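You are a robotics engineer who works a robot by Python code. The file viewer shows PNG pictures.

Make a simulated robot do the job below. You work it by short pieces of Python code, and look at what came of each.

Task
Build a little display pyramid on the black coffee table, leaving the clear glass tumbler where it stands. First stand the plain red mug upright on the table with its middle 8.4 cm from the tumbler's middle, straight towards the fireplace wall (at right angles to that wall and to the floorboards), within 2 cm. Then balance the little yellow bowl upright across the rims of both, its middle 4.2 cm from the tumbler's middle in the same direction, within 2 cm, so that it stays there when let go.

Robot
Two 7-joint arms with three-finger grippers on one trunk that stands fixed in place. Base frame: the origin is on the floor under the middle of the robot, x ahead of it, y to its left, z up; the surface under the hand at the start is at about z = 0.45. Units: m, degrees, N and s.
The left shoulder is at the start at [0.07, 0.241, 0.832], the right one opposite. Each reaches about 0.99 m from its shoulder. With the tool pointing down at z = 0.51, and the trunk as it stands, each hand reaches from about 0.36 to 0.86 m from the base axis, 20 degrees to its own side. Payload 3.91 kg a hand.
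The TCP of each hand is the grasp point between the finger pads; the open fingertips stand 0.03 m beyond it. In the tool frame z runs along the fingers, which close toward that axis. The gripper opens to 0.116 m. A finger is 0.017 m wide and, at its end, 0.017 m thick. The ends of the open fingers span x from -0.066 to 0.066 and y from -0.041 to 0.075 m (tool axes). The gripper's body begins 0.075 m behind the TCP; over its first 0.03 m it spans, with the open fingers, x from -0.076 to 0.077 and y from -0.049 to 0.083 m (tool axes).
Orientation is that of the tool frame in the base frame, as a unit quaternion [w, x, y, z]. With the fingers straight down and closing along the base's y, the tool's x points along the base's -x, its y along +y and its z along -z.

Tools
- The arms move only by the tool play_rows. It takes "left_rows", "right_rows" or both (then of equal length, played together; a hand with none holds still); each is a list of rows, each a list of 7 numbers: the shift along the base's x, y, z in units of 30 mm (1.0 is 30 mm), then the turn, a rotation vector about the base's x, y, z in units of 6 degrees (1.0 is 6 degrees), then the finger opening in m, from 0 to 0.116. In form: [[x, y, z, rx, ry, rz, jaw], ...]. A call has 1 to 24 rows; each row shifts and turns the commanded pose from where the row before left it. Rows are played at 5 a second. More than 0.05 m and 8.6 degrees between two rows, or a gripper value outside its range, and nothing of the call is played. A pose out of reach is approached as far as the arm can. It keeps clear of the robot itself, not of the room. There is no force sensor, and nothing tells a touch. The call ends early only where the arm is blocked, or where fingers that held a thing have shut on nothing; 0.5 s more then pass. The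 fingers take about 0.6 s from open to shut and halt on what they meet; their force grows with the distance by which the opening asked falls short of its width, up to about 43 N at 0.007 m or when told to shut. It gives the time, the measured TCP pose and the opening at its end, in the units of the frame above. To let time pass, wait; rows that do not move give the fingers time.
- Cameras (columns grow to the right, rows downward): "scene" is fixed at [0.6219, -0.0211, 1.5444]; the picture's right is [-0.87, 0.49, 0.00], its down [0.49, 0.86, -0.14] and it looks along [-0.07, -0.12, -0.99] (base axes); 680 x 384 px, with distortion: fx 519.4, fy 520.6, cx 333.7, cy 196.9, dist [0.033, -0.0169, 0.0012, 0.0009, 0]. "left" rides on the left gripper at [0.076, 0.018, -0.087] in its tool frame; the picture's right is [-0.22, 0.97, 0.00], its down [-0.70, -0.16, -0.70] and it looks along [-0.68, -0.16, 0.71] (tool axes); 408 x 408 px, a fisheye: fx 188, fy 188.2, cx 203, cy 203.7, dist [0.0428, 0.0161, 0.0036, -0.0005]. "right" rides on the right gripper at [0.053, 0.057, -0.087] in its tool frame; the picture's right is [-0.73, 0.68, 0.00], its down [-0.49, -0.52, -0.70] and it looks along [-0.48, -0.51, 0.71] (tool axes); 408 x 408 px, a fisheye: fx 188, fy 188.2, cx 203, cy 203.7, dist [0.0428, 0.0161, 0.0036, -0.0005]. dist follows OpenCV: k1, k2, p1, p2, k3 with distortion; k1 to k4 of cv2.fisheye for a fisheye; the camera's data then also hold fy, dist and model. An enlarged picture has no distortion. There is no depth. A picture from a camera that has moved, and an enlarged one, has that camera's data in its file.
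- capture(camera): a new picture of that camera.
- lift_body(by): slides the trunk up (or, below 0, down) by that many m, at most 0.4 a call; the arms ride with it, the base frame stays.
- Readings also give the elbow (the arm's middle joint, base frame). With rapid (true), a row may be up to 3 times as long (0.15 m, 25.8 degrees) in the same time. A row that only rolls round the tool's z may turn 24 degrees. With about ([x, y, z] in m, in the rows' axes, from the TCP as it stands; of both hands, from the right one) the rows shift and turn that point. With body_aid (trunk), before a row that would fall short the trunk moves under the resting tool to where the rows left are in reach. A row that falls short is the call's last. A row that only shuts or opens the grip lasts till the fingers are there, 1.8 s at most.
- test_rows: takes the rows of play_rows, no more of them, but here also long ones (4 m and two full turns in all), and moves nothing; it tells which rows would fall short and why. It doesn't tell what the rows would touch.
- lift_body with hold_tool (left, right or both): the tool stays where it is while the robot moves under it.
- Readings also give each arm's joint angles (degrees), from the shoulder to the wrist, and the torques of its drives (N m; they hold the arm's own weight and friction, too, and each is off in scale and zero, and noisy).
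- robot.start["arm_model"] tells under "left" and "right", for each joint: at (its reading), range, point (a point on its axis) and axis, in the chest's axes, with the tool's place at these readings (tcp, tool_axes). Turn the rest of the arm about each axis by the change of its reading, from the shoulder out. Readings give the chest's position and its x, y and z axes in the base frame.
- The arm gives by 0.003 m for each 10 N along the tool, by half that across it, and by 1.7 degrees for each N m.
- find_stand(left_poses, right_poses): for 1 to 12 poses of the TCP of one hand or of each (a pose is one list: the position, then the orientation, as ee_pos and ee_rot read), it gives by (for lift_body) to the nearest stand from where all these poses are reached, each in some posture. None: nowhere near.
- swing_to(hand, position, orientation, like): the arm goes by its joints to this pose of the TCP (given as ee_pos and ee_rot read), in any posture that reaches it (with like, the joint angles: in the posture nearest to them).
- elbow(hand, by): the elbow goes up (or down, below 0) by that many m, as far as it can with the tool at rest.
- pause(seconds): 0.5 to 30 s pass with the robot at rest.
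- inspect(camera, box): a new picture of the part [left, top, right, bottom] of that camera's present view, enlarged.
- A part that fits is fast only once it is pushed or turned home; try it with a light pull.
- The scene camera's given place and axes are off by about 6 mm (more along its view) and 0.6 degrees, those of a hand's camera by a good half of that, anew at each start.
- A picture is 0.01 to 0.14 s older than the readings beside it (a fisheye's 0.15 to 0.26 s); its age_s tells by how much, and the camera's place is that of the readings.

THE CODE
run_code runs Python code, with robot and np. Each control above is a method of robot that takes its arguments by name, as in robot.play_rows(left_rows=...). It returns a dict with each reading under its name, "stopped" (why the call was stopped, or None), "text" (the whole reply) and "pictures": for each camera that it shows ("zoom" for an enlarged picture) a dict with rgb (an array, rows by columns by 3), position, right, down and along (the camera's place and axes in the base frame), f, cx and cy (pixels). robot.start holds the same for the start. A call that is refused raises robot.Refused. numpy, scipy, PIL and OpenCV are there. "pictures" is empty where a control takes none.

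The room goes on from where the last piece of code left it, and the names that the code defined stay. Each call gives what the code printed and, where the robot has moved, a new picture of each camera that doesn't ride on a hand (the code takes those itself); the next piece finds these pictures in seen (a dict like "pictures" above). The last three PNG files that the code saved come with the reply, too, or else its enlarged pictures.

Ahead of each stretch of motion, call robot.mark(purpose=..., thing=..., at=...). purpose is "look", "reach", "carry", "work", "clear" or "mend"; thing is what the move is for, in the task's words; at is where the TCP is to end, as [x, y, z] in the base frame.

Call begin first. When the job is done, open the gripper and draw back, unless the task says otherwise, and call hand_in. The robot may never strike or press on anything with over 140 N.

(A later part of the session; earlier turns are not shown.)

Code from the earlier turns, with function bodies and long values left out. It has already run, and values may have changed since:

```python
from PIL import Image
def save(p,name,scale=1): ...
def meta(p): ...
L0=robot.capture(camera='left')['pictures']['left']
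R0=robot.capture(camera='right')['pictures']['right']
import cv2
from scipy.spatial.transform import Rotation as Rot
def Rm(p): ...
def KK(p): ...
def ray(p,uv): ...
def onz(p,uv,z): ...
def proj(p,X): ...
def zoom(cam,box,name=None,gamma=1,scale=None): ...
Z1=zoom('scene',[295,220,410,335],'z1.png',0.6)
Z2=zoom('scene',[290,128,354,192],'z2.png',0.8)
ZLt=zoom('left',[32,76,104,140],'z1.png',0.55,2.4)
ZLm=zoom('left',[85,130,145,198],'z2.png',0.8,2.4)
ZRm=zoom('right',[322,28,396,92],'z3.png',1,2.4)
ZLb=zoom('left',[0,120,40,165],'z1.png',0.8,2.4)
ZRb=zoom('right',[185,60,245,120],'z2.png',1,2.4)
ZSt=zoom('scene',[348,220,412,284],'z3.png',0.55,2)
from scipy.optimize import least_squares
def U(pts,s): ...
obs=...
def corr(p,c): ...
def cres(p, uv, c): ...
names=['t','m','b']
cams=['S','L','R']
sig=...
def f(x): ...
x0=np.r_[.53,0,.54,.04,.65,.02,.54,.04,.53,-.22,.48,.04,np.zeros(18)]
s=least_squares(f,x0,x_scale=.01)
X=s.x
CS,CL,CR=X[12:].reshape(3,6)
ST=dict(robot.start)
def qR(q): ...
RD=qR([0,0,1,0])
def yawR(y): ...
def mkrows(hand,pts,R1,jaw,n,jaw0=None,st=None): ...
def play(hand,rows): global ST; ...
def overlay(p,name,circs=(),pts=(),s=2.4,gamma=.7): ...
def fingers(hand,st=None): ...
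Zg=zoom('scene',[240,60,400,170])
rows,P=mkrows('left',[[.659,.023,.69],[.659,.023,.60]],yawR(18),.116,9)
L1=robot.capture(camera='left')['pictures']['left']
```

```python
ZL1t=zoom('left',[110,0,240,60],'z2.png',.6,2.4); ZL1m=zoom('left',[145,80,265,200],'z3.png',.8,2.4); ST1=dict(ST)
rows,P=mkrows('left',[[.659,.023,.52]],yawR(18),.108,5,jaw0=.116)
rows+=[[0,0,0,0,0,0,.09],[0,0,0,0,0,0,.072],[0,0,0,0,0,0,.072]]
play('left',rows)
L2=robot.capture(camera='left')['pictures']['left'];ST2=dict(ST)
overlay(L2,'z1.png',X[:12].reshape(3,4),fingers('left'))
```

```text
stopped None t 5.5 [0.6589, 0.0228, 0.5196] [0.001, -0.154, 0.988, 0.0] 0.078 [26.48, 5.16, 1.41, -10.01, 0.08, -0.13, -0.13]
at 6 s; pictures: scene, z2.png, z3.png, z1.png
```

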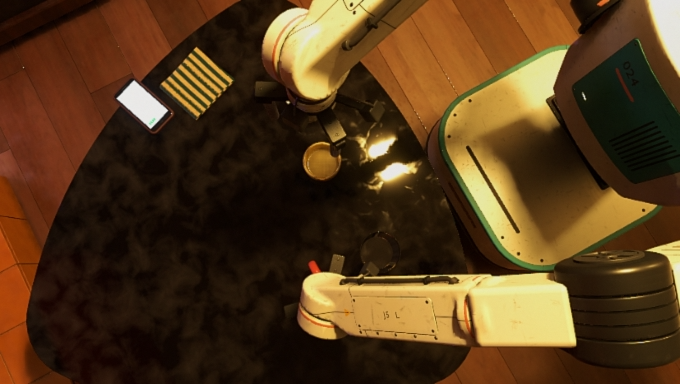

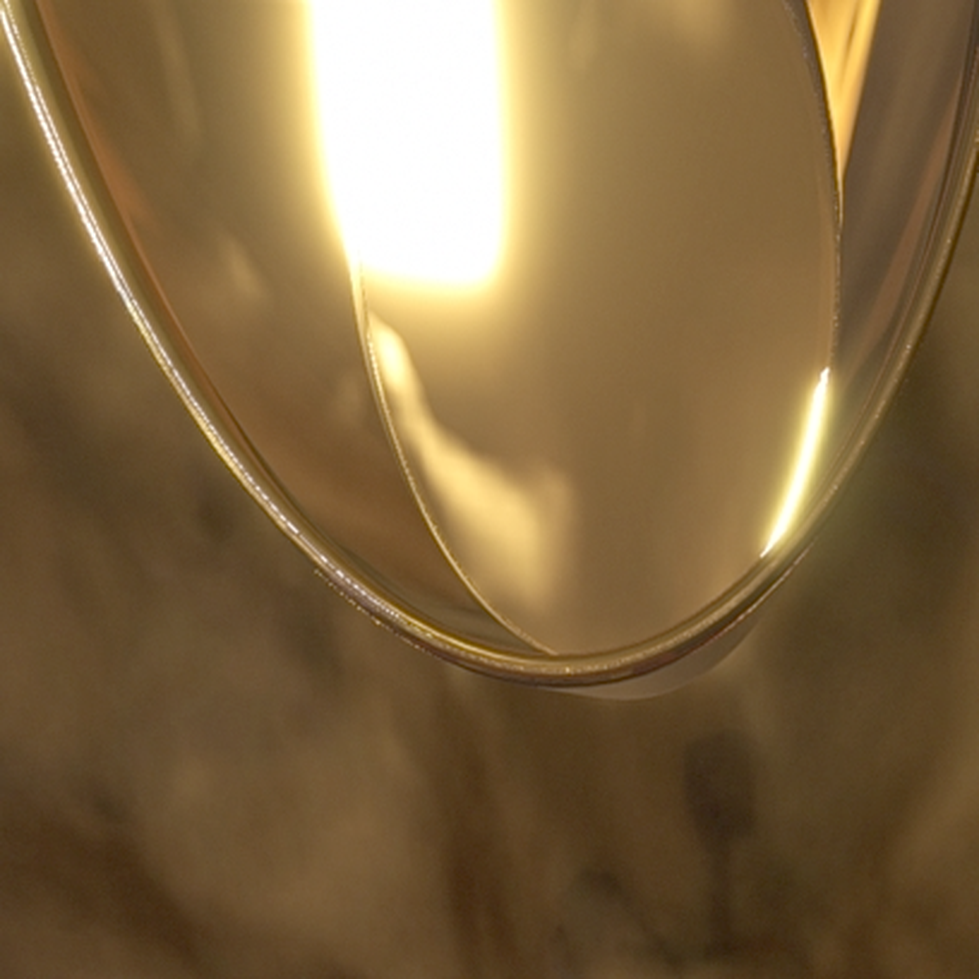

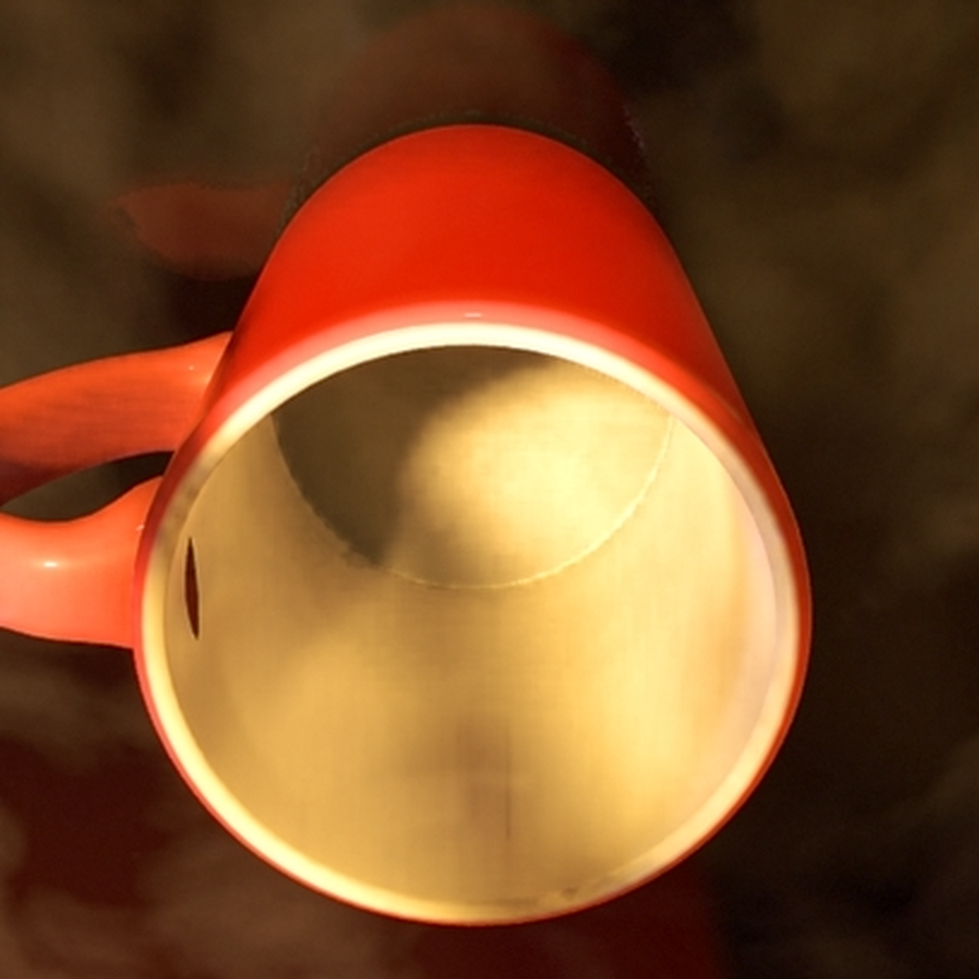

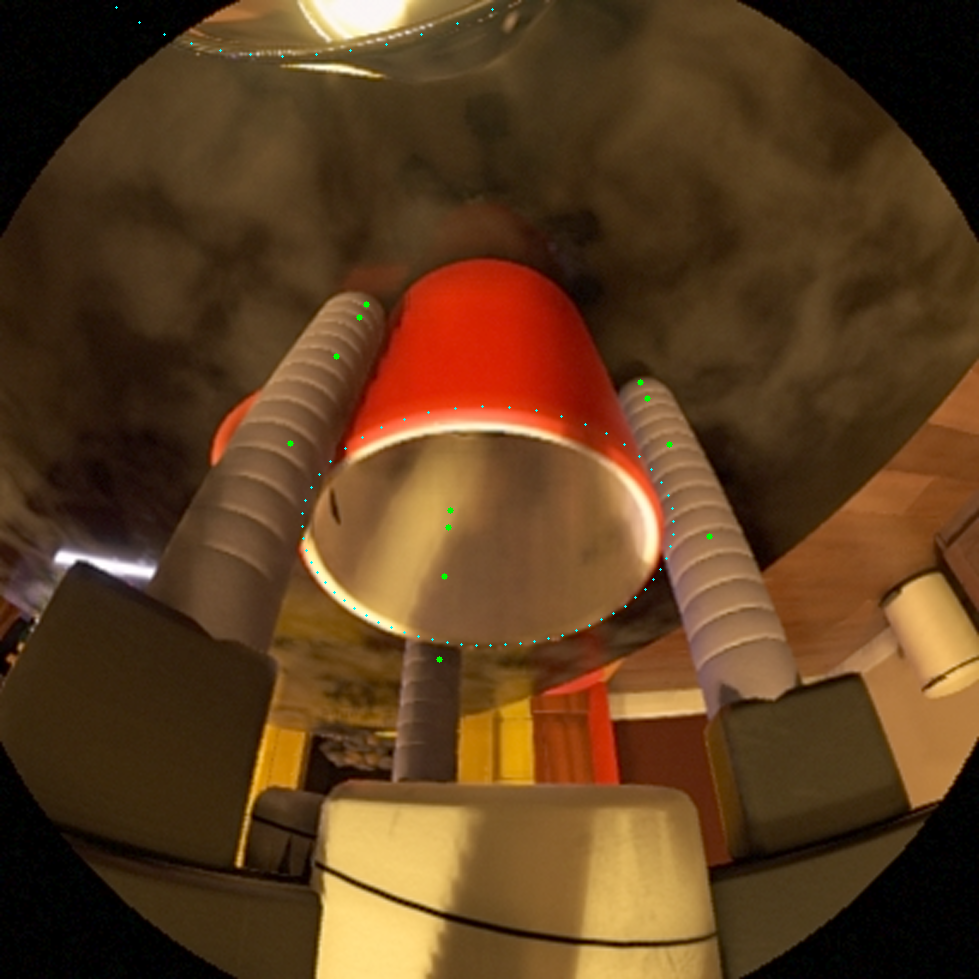

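```python
def corrc(p,c):
    # correction in camera frame
    q=dict(p); M=Rm(p); M2=M@Rot.from_rotvec(c[3:]).as_matrix()
    q['position']=p['position']+M@c[:3]
    q['right'],q['down'],q['along']=M2.T
    return q
obs2=obs+[
('t','L',ZL1t,U([(5,60),(55,190),(120,315),(200,435),(290,542),(380,620),(470,665),(560,682),(650,665),(740,615),(830,512),(900,385),(950,255)],2.4)),
('m','L',ZL1m,U([(133,630),(160,740),(230,832),(340,900),(480,925),(620,897),(730,820),(795,700),(811,600)],2.4)),
('t','L',L2,U([(195,49),(250,57),(310,55),(370,46),(420,32)],2.4)),
('h','L',L2,U([(299,548),(320,592),(370,627),(430,643),(490,646),(560,636),(620,610),(655,570)],2.4)),
]
names=['t','m','b']
def f2(x,OB):
    r=[]
    for o,c,p,uv in OB:
        j=cams.index(c)
        if o=='h': cc=np.r_[x[30:32],x[6:8]]
        else: i=names.index(o);cc=x[4*i:4*i+4]
        r+=list(cres(corrc(p,x[12+6*j:18+6*j]),uv,cc)/(0.0005 if c=='S' else (.005 if p is L2 else .002)))
    for j,c in enumerate(cams): r+=list(x[12+6*j:18+6*j]/sig[c])
    r+=list((x[30:32]-np.array(ST2['left_ee_pos'][:2]))/.0007)
    return np.array(r)
s=least_squares(f2,np.r_[X[:12],np.zeros(18),.659,.023],x_scale=.01,args=(obs2,));X2=s.x
print(X2[:12].reshape(3,4));print(X2[12:30].reshape(3,6),X2[30:]);print(s.cost,np.sqrt(np.diag(np.linalg.inv(s.jac.T@s.jac)))[:12])
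```

```text
[[ 0.533  -0.004   0.5448  0.0401]
 [ 0.6603  0.0239  0.5474  0.0398]
 [ 0.5412 -0.2232  0.4907  0.0396]]
[[-0.0021  0.0003 -0.0033 -0.0079 -0.0019 -0.0081]
 [ 0.0021 -0.0003  0.0012  0.0036 -0.0024 -0.0048]
 [ 0.0006  0.001  -0.0004 -0.002  -0.0027 -0.0065]] [0.659  0.0231]
39.94824619278056 [0.0012 0.0008 0.0018 0.0001 0.001  0.0007 0.0018 0.0001 0.0013 0.0012 0.0022 0.0002]
at 6 s; pictures: none, as the robot has not moved
```

```python
T=[.6175,-.004,.5193]
robot.mark(purpose='carry',thing='plain red mug',at=T)
rows,P=mkrows('left',[[.659,.023,.548],[.6175,-.004,.548],T],yawR(28),.072,9)
print(P)
play('left',rows)
L3=robot.capture(camera='left')['pictures']['left'];ST3=dict(ST)
CS2,CL2,CR2=X2[12:30].reshape(3,6)
overlay(corrc(L3,CL2),'z1.png',[X2[:4],[.6175,-.004,.5474,.0398]],fingers('left'))
Zs=zoom('scene',[320,215,420,315]);overlay(corrc(Zs,CS2),'z2.png',[X2[:4]],[],2,.5)
```

```text
[[ 0.6589  0.0228  0.5196]
 [ 0.6587  0.0227  0.5233]
 [ 0.6568  0.0215  0.5297]
 [ 0.6515  0.0181  0.5364]
 [ 0.643   0.0125  0.5404]
 [ 0.6333  0.0063  0.5403]
 [ 0.6248  0.0008  0.5362]
 [ 0.6196 -0.0027  0.5294]
 [ 0.6177 -0.0038  0.523 ]
 [ 0.6175 -0.004   0.5193]]
stopped None t 8.0 [0.6193, -0.003, 0.5278] [0.002, -0.244, 0.97, -0.001] 0.078 [14.06, 1.51, 3.15, -3.67, 0.62, 0.53, -0.03]
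at 8 s; pictures: scene, z1.png, z2.png
```

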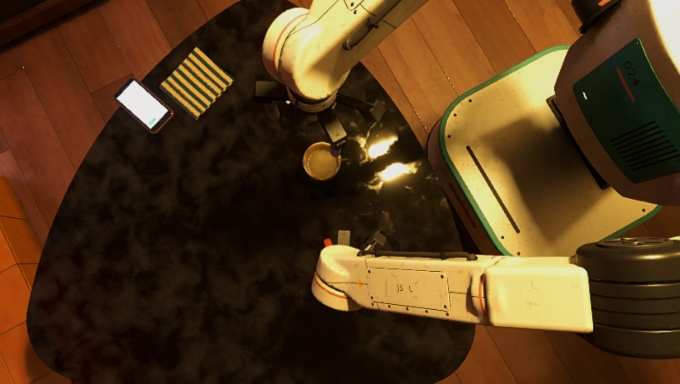

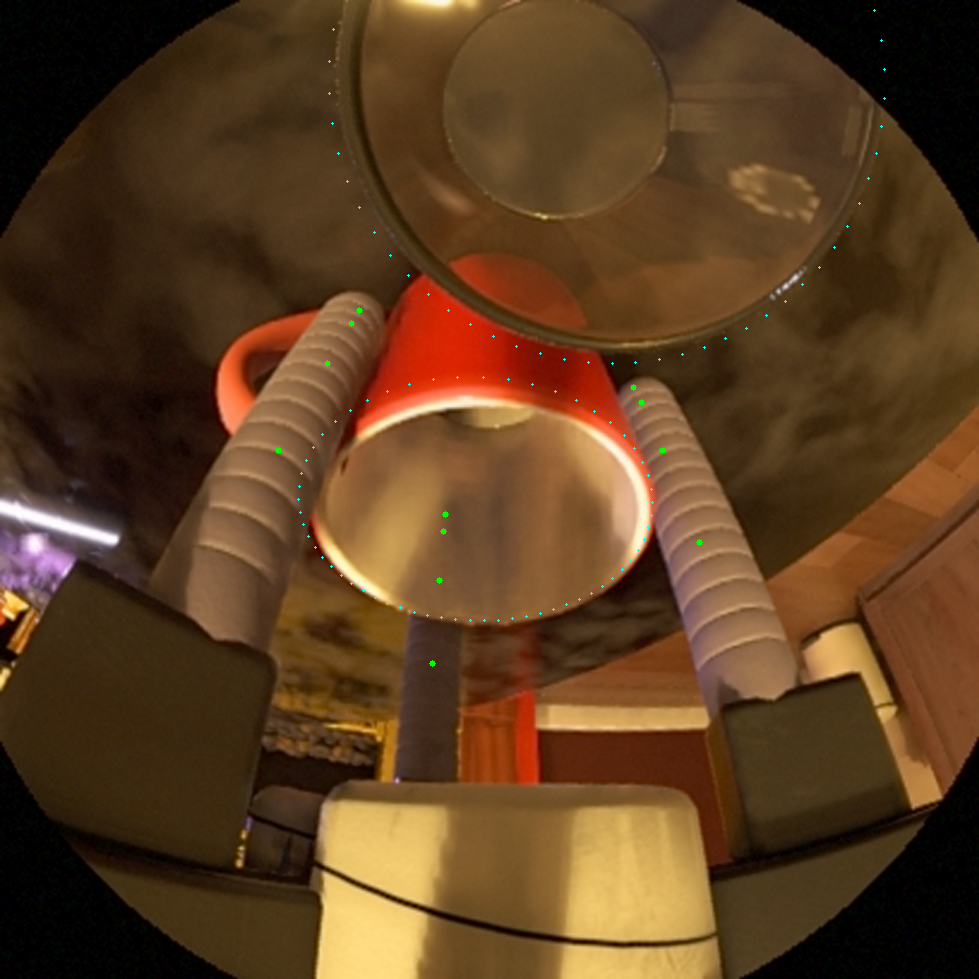

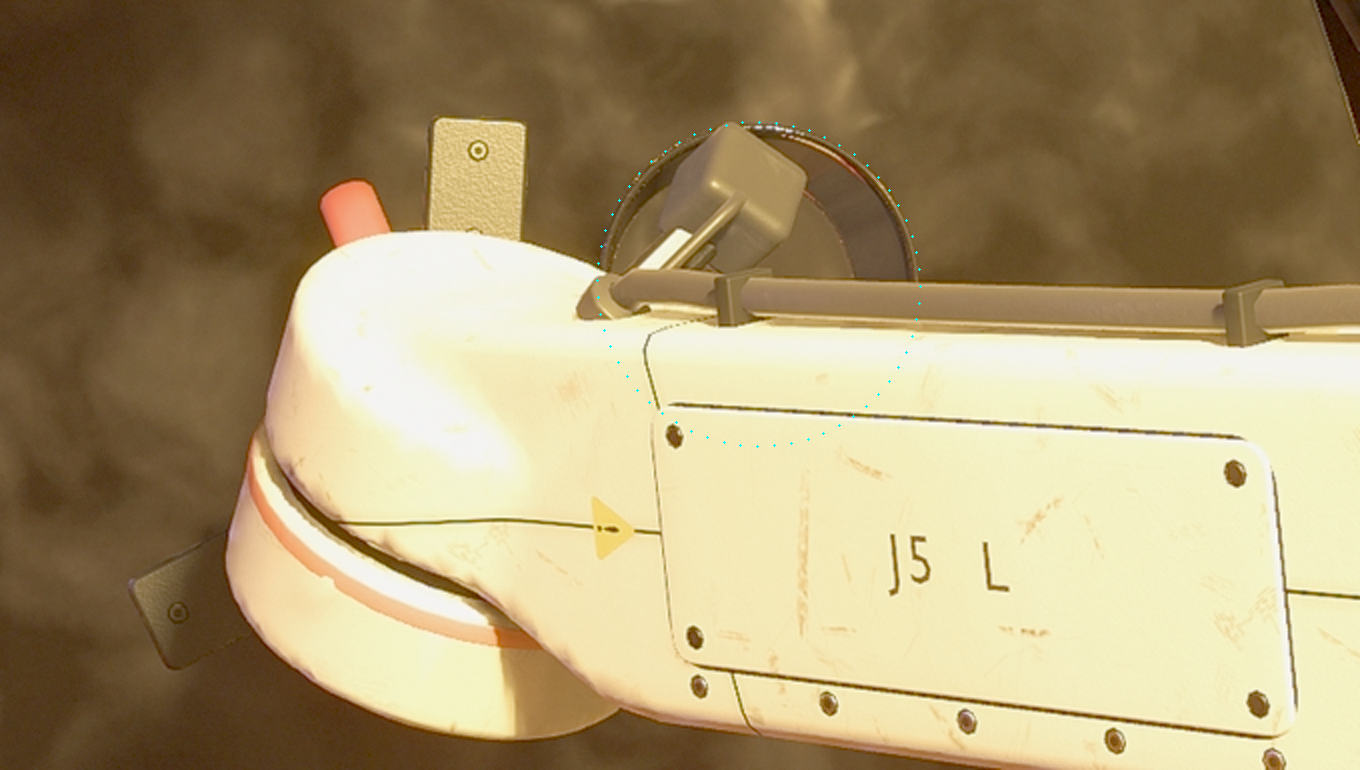

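```python
print(ST['text'])
for nm,uv,r in [('mug',[(313,522),(330,565),(375,603),(430,620),(490,624),(560,613),(615,585),(648,545)],.0398),('tumbler',[(338,60),(345,140),(378,220),(430,285),(510,333),(620,353),(720,335),(800,287),(860,195)],.0401)]:
    s2=least_squares(lambda y:cres(corrc(L3,CL2),U(uv,2.4),[*y,r]),[.62 if nm=='mug' else .533,0,.545],x_scale=.01);print(nm,s2.x,s2.fun)
Zm=zoom('left',[110,90,300,280],'z1.png',.7,2.4)
```

```text
t: 8.0
left_ee_pos: [0.6193, -0.003, 0.5278]
left_ee_rot: [0.002, -0.244, 0.97, -0.001]
left_finger_gap: 0.078
left_joint angles: [127.3, -13.7, 20.2, 85.5, 0.2, -48.0, 72.9]
left_joint torques: [14.06, 1.51, 3.15, -3.67, 0.62, 0.53, -0.03]
left_elbow: [0.3717, 0.1409, 1.0218]
right_ee_pos: [0.534, -0.2472, 0.7538]
right_ee_rot: [-0.001, 0.0, 1.0, 0.0]
right_finger_gap: 0.1162
right_joint angles: [165.1, 2.8, 1.1, 110.8, 13.5, -63.6, 19.8]
right_joint torques: [19.21, 0.09, 0.55, -8.31, 0.19, -0.08, -0.01]
right_elbow: [0.197, -0.2606, 1.1788]
left joints allow a turn about the tool's z of: [300.0, -30.0]
trunk travel left (down, up): [-0.369, 0.471]
chest position: [0.0012, 0.0003, 0.8317]
chest axes: [[1.0, 0.0002, -0.0021], [-0.0002, 1.0, 0.0005], [0.0021, -0.0005, 1.0]]
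mug [ 0.621  -0.0014  0.5471] [ 0.0036 -0.0031 -0.0062  0.0003  0.0047  0.0029  0.0004 -0.0021]
tumbler [ 0.5318 -0.0033  0.5437] [ 0.0014  0.0004 -0.0004 -0.0043  0.0006  0.0054  0.0006 -0.0056  0.0019]
at 8 s; pictures: z1.png
```

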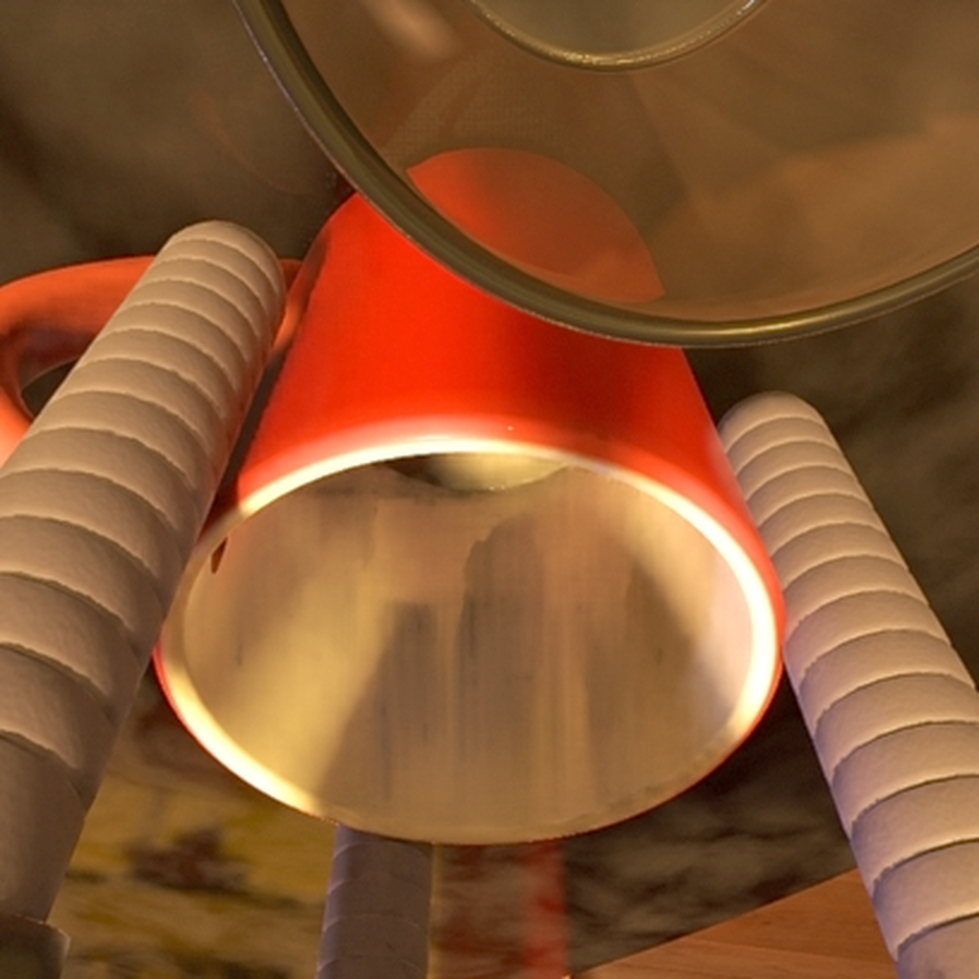

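```python
robot.mark(purpose='clear',thing='plain red mug',at=[.60,.21,.68])
rows,P=mkrows('left',[[.6193,-.003,.63],[.6193,-.003,.69],[.6193,-.003,.69],[.60,.21,.69]],None,.106,10)
print(P)
play('left',[[0,0,0,0,0,0,.106]]+rows)
Zs=zoom('scene',[320,215,420,315]);overlay(corrc(Zs,CS2),'z2.png',[X2[:4],[.62,-.003,.5474,.0398]],[],2,.6)
R1=robot.capture(camera='right')['pictures']['right']
overlay(corrc(R1,CR2),'z1.png',[X2[:4],X2[8:12],[.62,-.003,.5474,.0398]],fingers('right'))
```

```text
[[ 0.6193 -0.003   0.5278]
 [ 0.6193 -0.003   0.5428]
 [ 0.6193 -0.003   0.5698]
 [ 0.6192 -0.0024  0.6072]
 [ 0.6187  0.0034  0.6514]
 [ 0.6156  0.0384  0.6819]
 [ 0.6112  0.0864  0.6883]
 [ 0.6072  0.1309  0.6897]
 [ 0.6038  0.1681  0.69  ]
 [ 0.6014  0.1951  0.69  ]
 [ 0.6     0.21    0.69  ]]
stopped None t 11.8 [0.5982, 0.2087, 0.6783] [-0.003, -0.244, 0.97, 0.001] 0.106 [21.81, -1.54, 2.86, -10.38, 0.0, -0.04, 0.01]
at 12 s; pictures: scene, z2.png, z1.png
```

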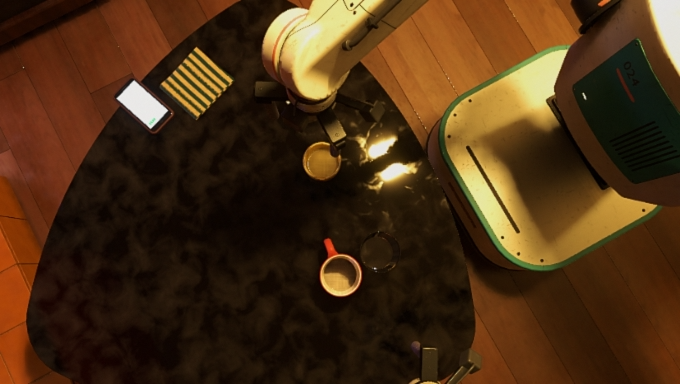

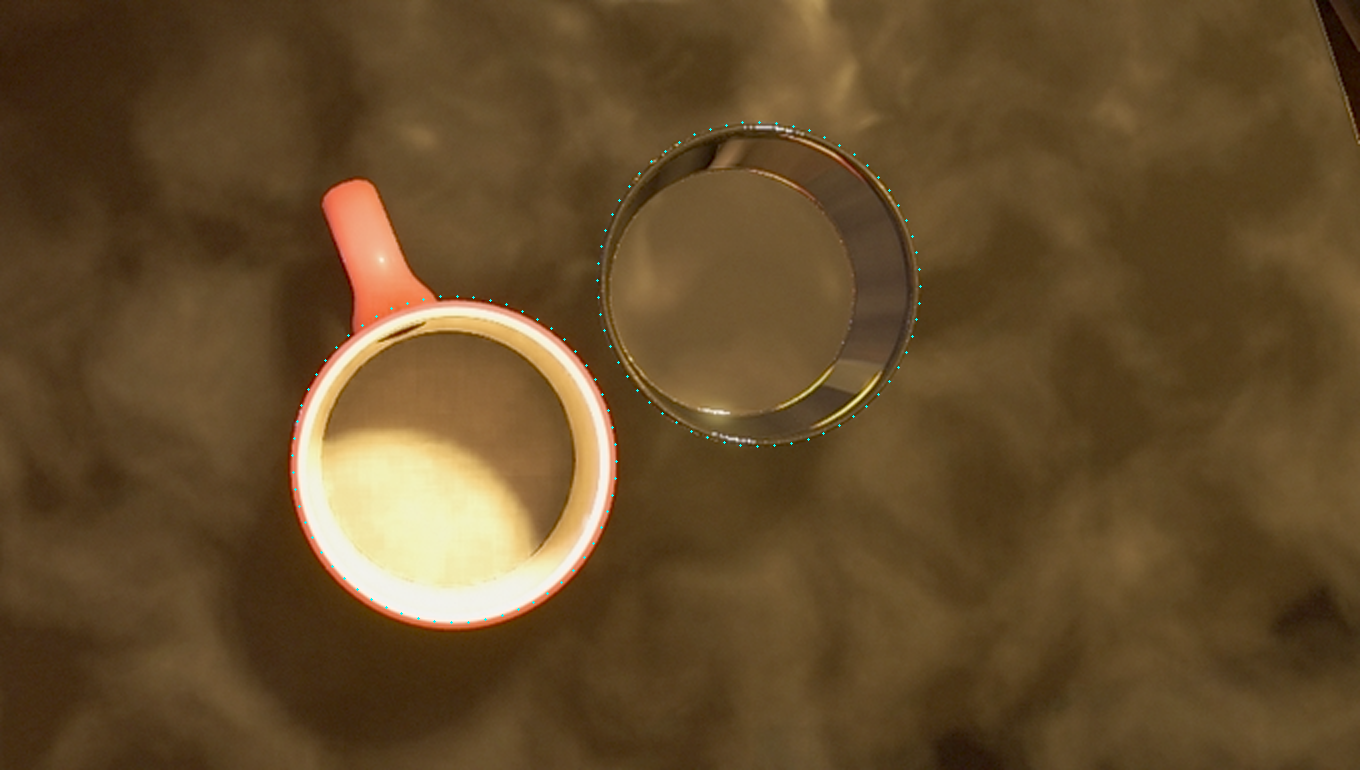

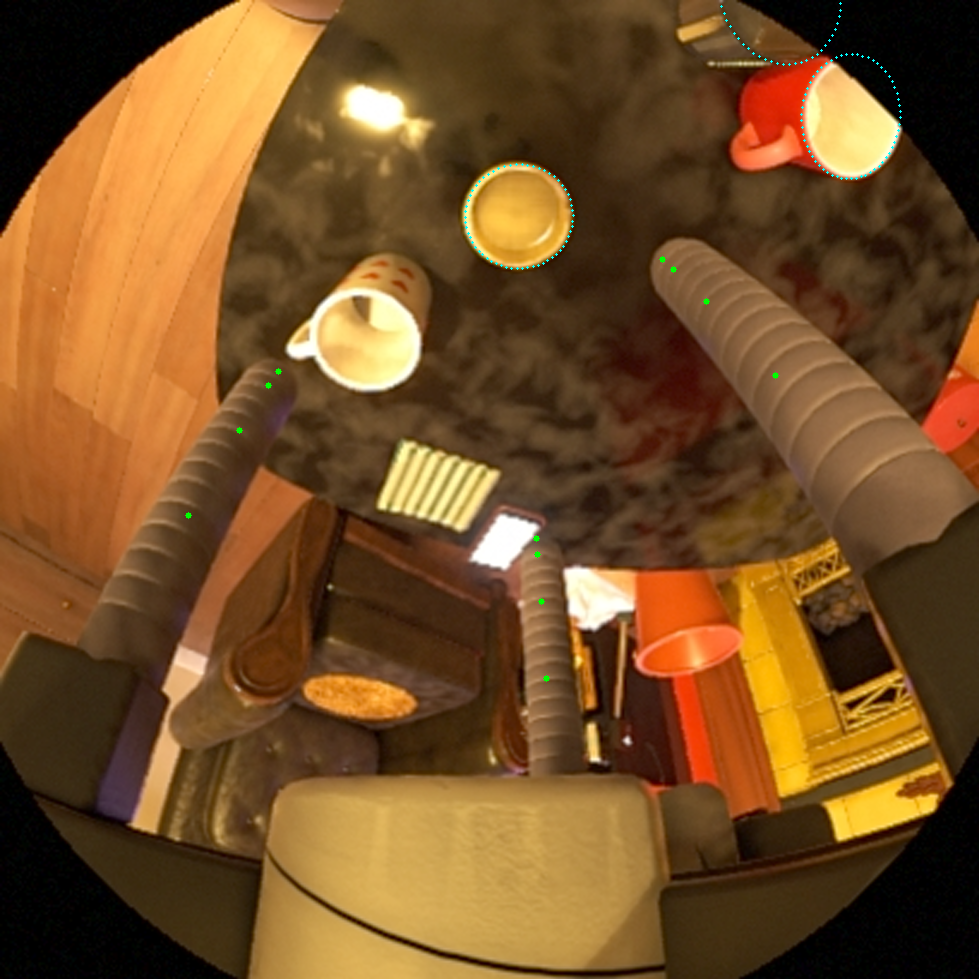

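```python
robot.mark(purpose='reach',thing='little yellow bowl',at=[.541,-.223,.489])
CMD={'right_ee_pos':list(robot.start['right_ee_pos']),'right_ee_rot':[0,0,1,0]}
rows,P=mkrows('right',[[.541,-.223,.66],[.541,-.223,.555]],None,.116,7,st=CMD);CMD['right_ee_pos']=P[-1]
play('right',rows)
R2=robot.capture(camera='right')['pictures']['right'];STR2=dict(ST)
overlay(corrc(R2,CR2),'z1.png',[X2[8:12]],fingers('right'))
ZR2=zoom('right',[145,85,260,200],'z2.png',1,2.4)
L4=robot.capture(camera='left')['pictures']['left']
overlay(corrc(L4,CL2),'z3.png',[X2[:4],X2[8:12],[.6205,-.002,.5474,.0398]],fingers('right'))
```

```text
stopped None t 14.2 [0.5428, -0.2218, 0.5569] [-0.001, 0.0, 1.0, 0.0] 0.1162 [22.79, 0.53, 0.74, -4.82, -0.02, -0.06, -0.03]
at 14 s; pictures: scene, z1.png, z2.png, z3.png
```

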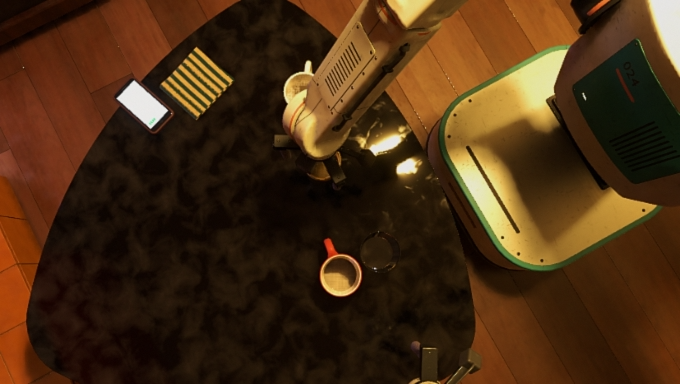

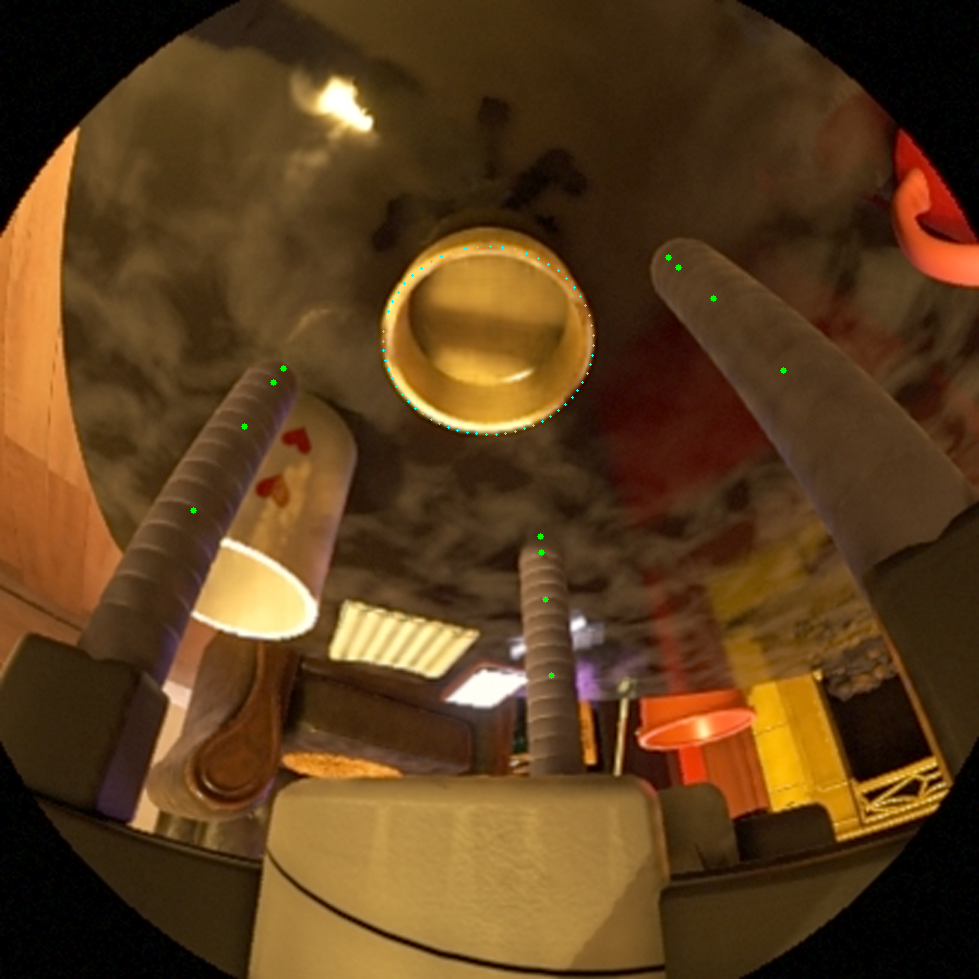

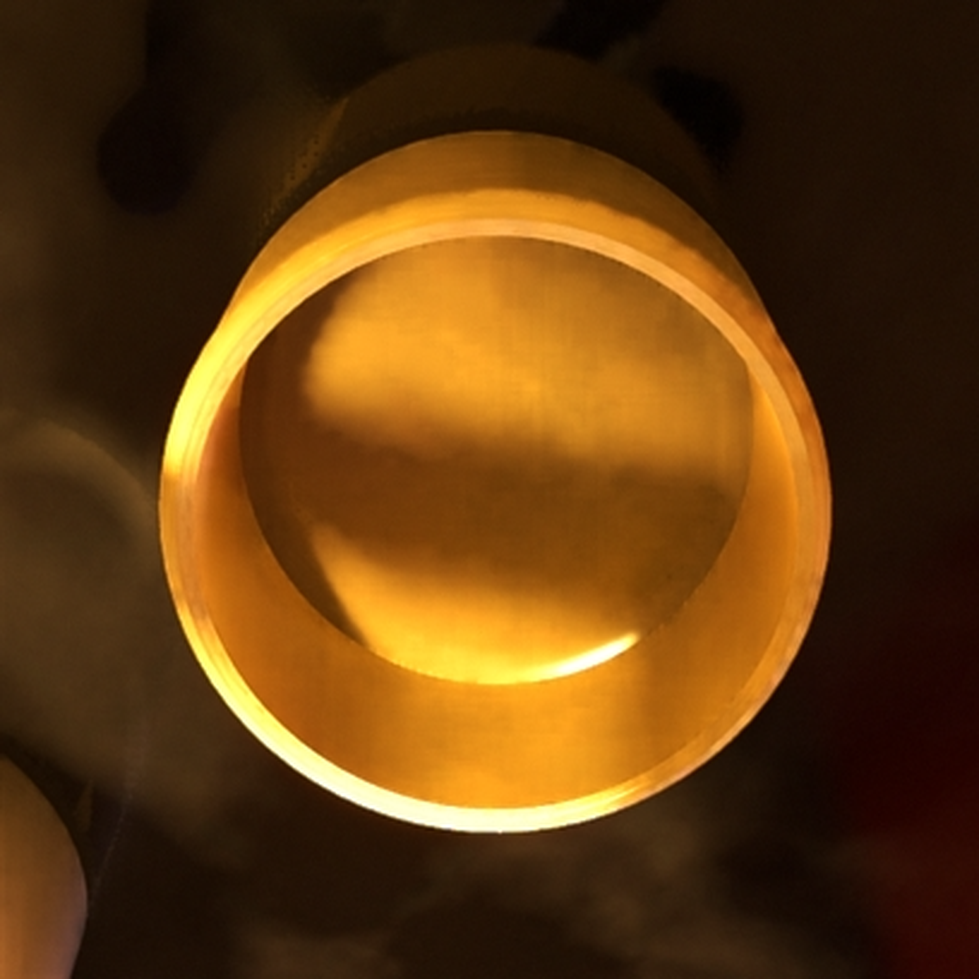

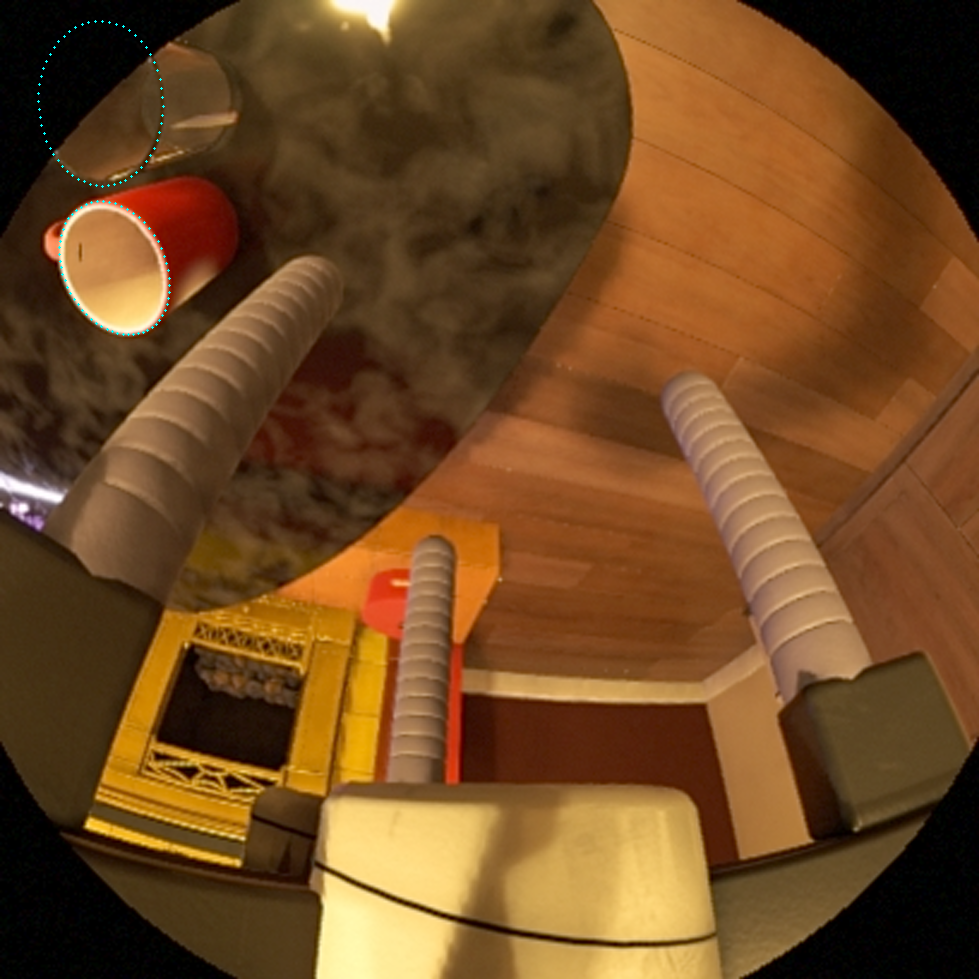

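```python
def ortho(p,z,xs,ys):
    G=np.stack(np.meshgrid(xs,ys),-1).reshape(-1,2)
    uv=proj(p,np.c_[G,np.full(len(G),z)]).reshape(len(ys),len(xs),2).astype(np.float32)
    g=np.log(p['rgb'].astype(np.float32)[...,:2].mean(2)+5)
    o=cv2.remap(g,uv[...,0],uv[...,1],cv2.INTER_LINEAR)
    return cv2.GaussianBlur(o,(0,0),2)-cv2.GaussianBlur(o,(0,0),10)
def tz(a,b,xr,yr):
    xs=np.arange(*xr,.001);ys=np.arange(*yr,.001);zs=np.arange(.43,.475,.001)
    c=[np.corrcoef(ortho(a,z,xs,ys).ravel(),ortho(b,z,xs,ys).ravel())[0,1] for z in zs]
    return zs[np.argmax(c)],max(c)
print(tz(corrc(R1,CR2),corrc(R2,CR2),(.6,.7),(-.4,-.28)),tz(corrc(R1,CR2),corrc(R2,CR2),(.66,.78),(-.36,-.24)))
print(tz(corrc(L0,CL2),corrc(L1,CL2),(.55,.68),(.1,.2)),tz(corrc(L2,CL2),corrc(L1,CL2),(.55,.65),(.1,.2)))
ob=[(corrc(ZR2,CR2),U([(159,510),(180,620),(250,730),(370,810),(495,833),(620,811),(740,735),(812,620),(832,510),(812,400)],2.4))]+[(corrc(p,{'S':CS2,'L':CL2,'R':CR2}[c]),uv) for o,c,p,uv in obs if o=='b']
sb=least_squares(lambda y:np.concatenate([cres(p,uv,y) for p,uv in ob]),X2[8:12],x_scale=.01);print('bowl',sb.x)
ob=[(corrc(ZR2,CR2),U([(490,131),(400,146),(320,190),(600,150),(680,200)],2.4)),(corrc(ZLb,CL2),U([(400,286),(500,306),(620,365),(740,455),(815,555),(836,620)],2.4))]
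s3=least_squares(lambda y:np.concatenate([cres(p,uv,[*sb.x[:2],*y]) for p,uv in ob]),[.455,.037],x_scale=.01);print('base',s3.x,s3.fun)
ob=[(corrc(R2,CR2),U([(225,538),(275,560),(310,590),(318,612),(300,634),(265,639),(220,630),(193,615)],2.4)),(corrc(R1,CR2),U([(365,288),(422,338),(310,338),(365,390),(405,375),(325,303)],2.4))]
s4=least_squares(lambda y:np.concatenate([cres(p,uv,y) for p,uv in ob]),[.507,-.349,.55,.042],x_scale=.01);print('heart mug',s4.x)
```

```text
(np.float64(0.454), np.float64(0.7014485303352903)) (np.float64(0.452), np.float64(0.5393443972681427))
(np.float64(0.453), np.float64(0.9557032674584028)) (np.float64(0.44), np.float64(0.8301694337772655))
bowl [ 0.5409 -0.2226  0.4908  0.0396]
base [0.46   0.0386] [-0.0001 -0.001  -0.0011 -0.      0.0014  0.0018  0.0008  0.0001 -0.001   0.0001  0.0002]
heart mug [ 0.5102 -0.3489  0.5554  0.0403]
at 14 s; pictures: none, as the robot has not moved
```

```python
rows,P=mkrows('right',[[.5402,-.2232,.4895]],None,.10,5,jaw0=.116,st=CMD);CMD['right_ee_pos']=P[-1]
rows+=[[0,0,0,0,0,0,.069],[0,0,0,0,0,0,.069]]
play('right',rows)
R3=robot.capture(camera='right')['pictures']['right'];STR3=dict(ST)
overlay(corrc(R3,CR2),'z1.png',[sb.x],fingers('right'))
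ZR3=zoom('right',[125,115,285,275],'z2.png',.8,2.4)
```

```text
stopped None t 16.8 [0.538, -0.2245, 0.4916] [0.0, 0.001, 1.0, 0.004] 0.0763 [22.53, -0.16, 0.32, -2.58, 0.06, -0.41, 0.05]
at 17 s; pictures: scene, z1.png, z2.png
```

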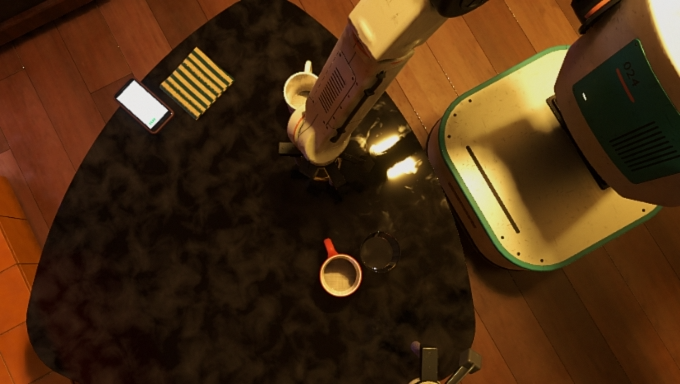

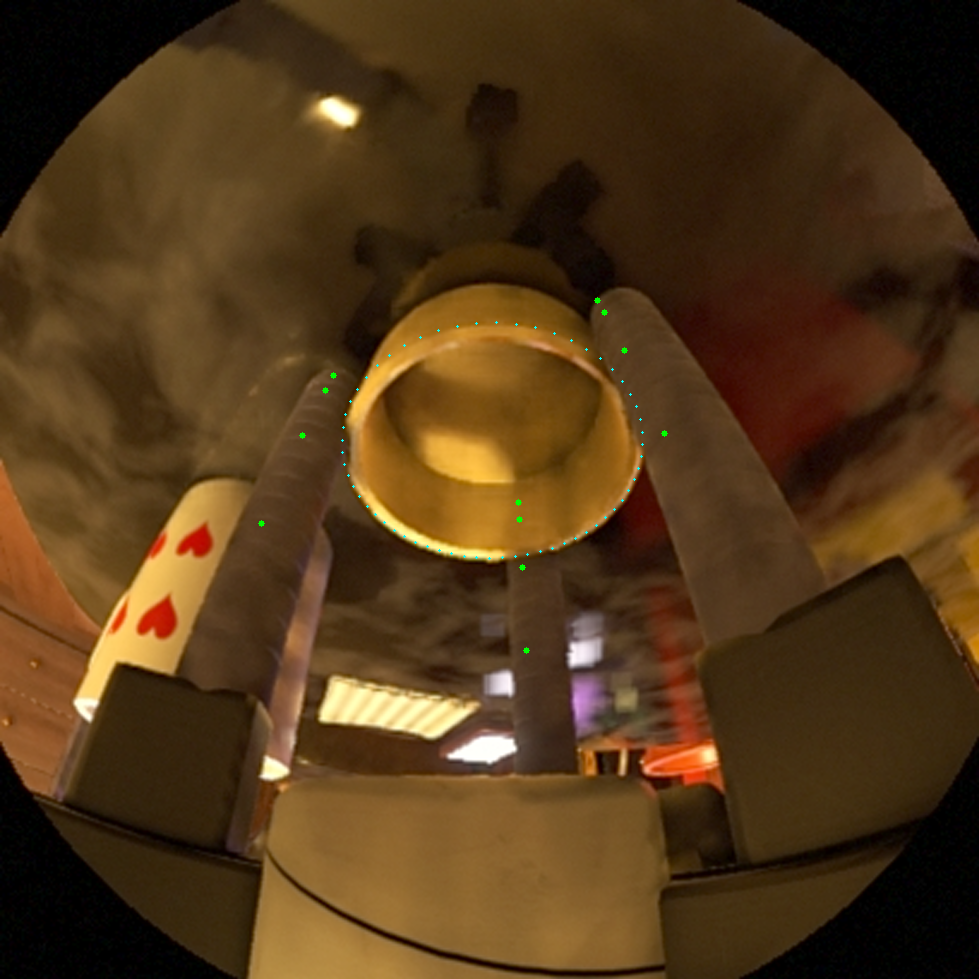

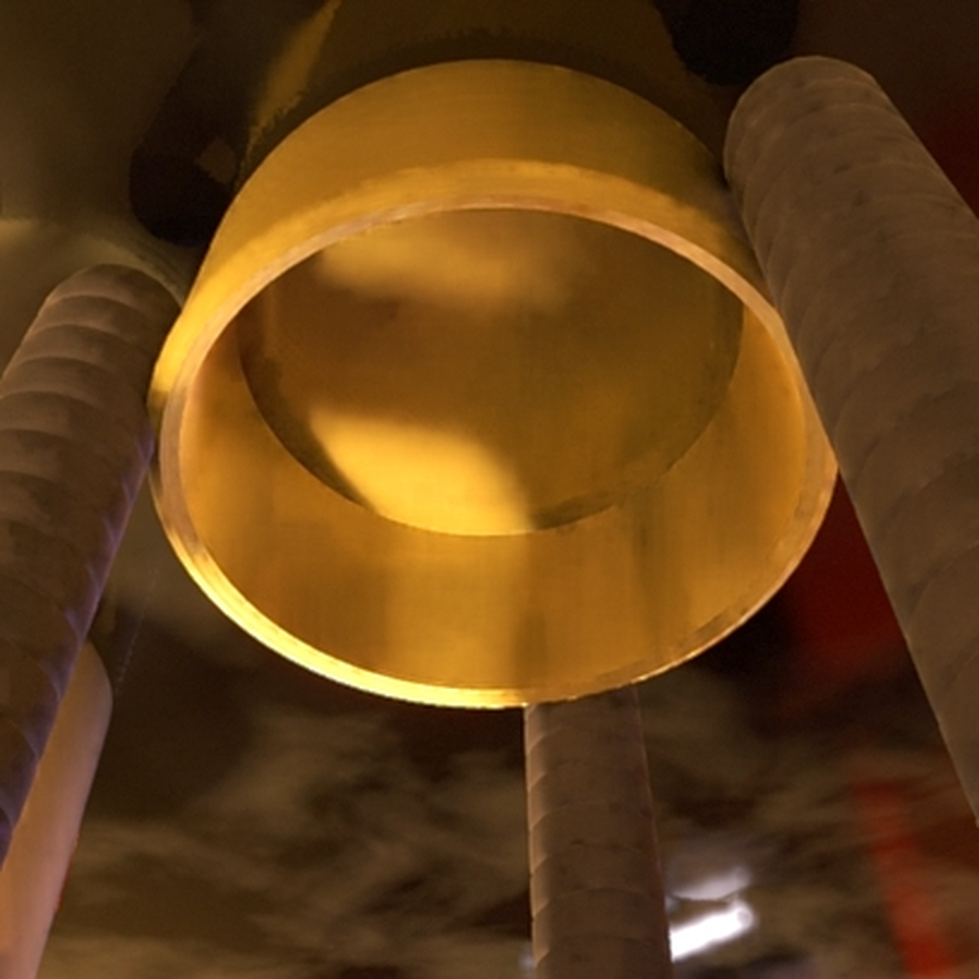

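```python
robot.mark(purpose='carry',thing='little yellow bowl',at=[.5755,-.003,.586])
rows,P=mkrows('right',[[.5402,-.2232,.66],[.5755,-.02,.665],[.5755,-.003,.612]],None,.069,12,st=CMD);print(P)
print(robot.test_rows(right_rows=rows)['text'])
CMD['right_ee_pos']=P[-1]
play('right',rows)
R4=robot.capture(camera='right')['pictures']['right'];STR4=dict(ST)
MUG=[.6205,-.002,.5474,.0398]
overlay(corrc(R4,CR2),'z1.png',[X2[:4],MUG],fingers('right'))
ZR4=zoom('right',[125,115,285,275],'z2.png',.8,2.4)
ZL5=zoom('left',[10,45,100,145],'z3.png',.6,2.4)
```

```text
[[ 0.5402 -0.2232  0.4895]
 [ 0.5402 -0.2229  0.5003]
 [ 0.5406 -0.221   0.519 ]
 [ 0.5416 -0.215   0.5442]
 [ 0.5439 -0.2018  0.573 ]
 [ 0.5477 -0.1795  0.6006]
 [ 0.5529 -0.1489  0.6224]
 [ 0.5588 -0.114   0.6361]
 [ 0.5645 -0.0791  0.6415]
 [ 0.5695 -0.0478  0.6398]
 [ 0.5732 -0.0233  0.6323]
 [ 0.5751 -0.0084  0.6213]
 [ 0.5755 -0.003   0.612 ]]
every row is in reach
stopped None t 20.3 [0.5765, -0.0035, 0.6144] [-0.001, 0.0, 1.0, 0.001] 0.0763 [24.38, 8.78, 1.41, -7.56, 0.09, 0.02, -0.04]
at 20 s; pictures: scene, z1.png, z2.png, z3.png
```

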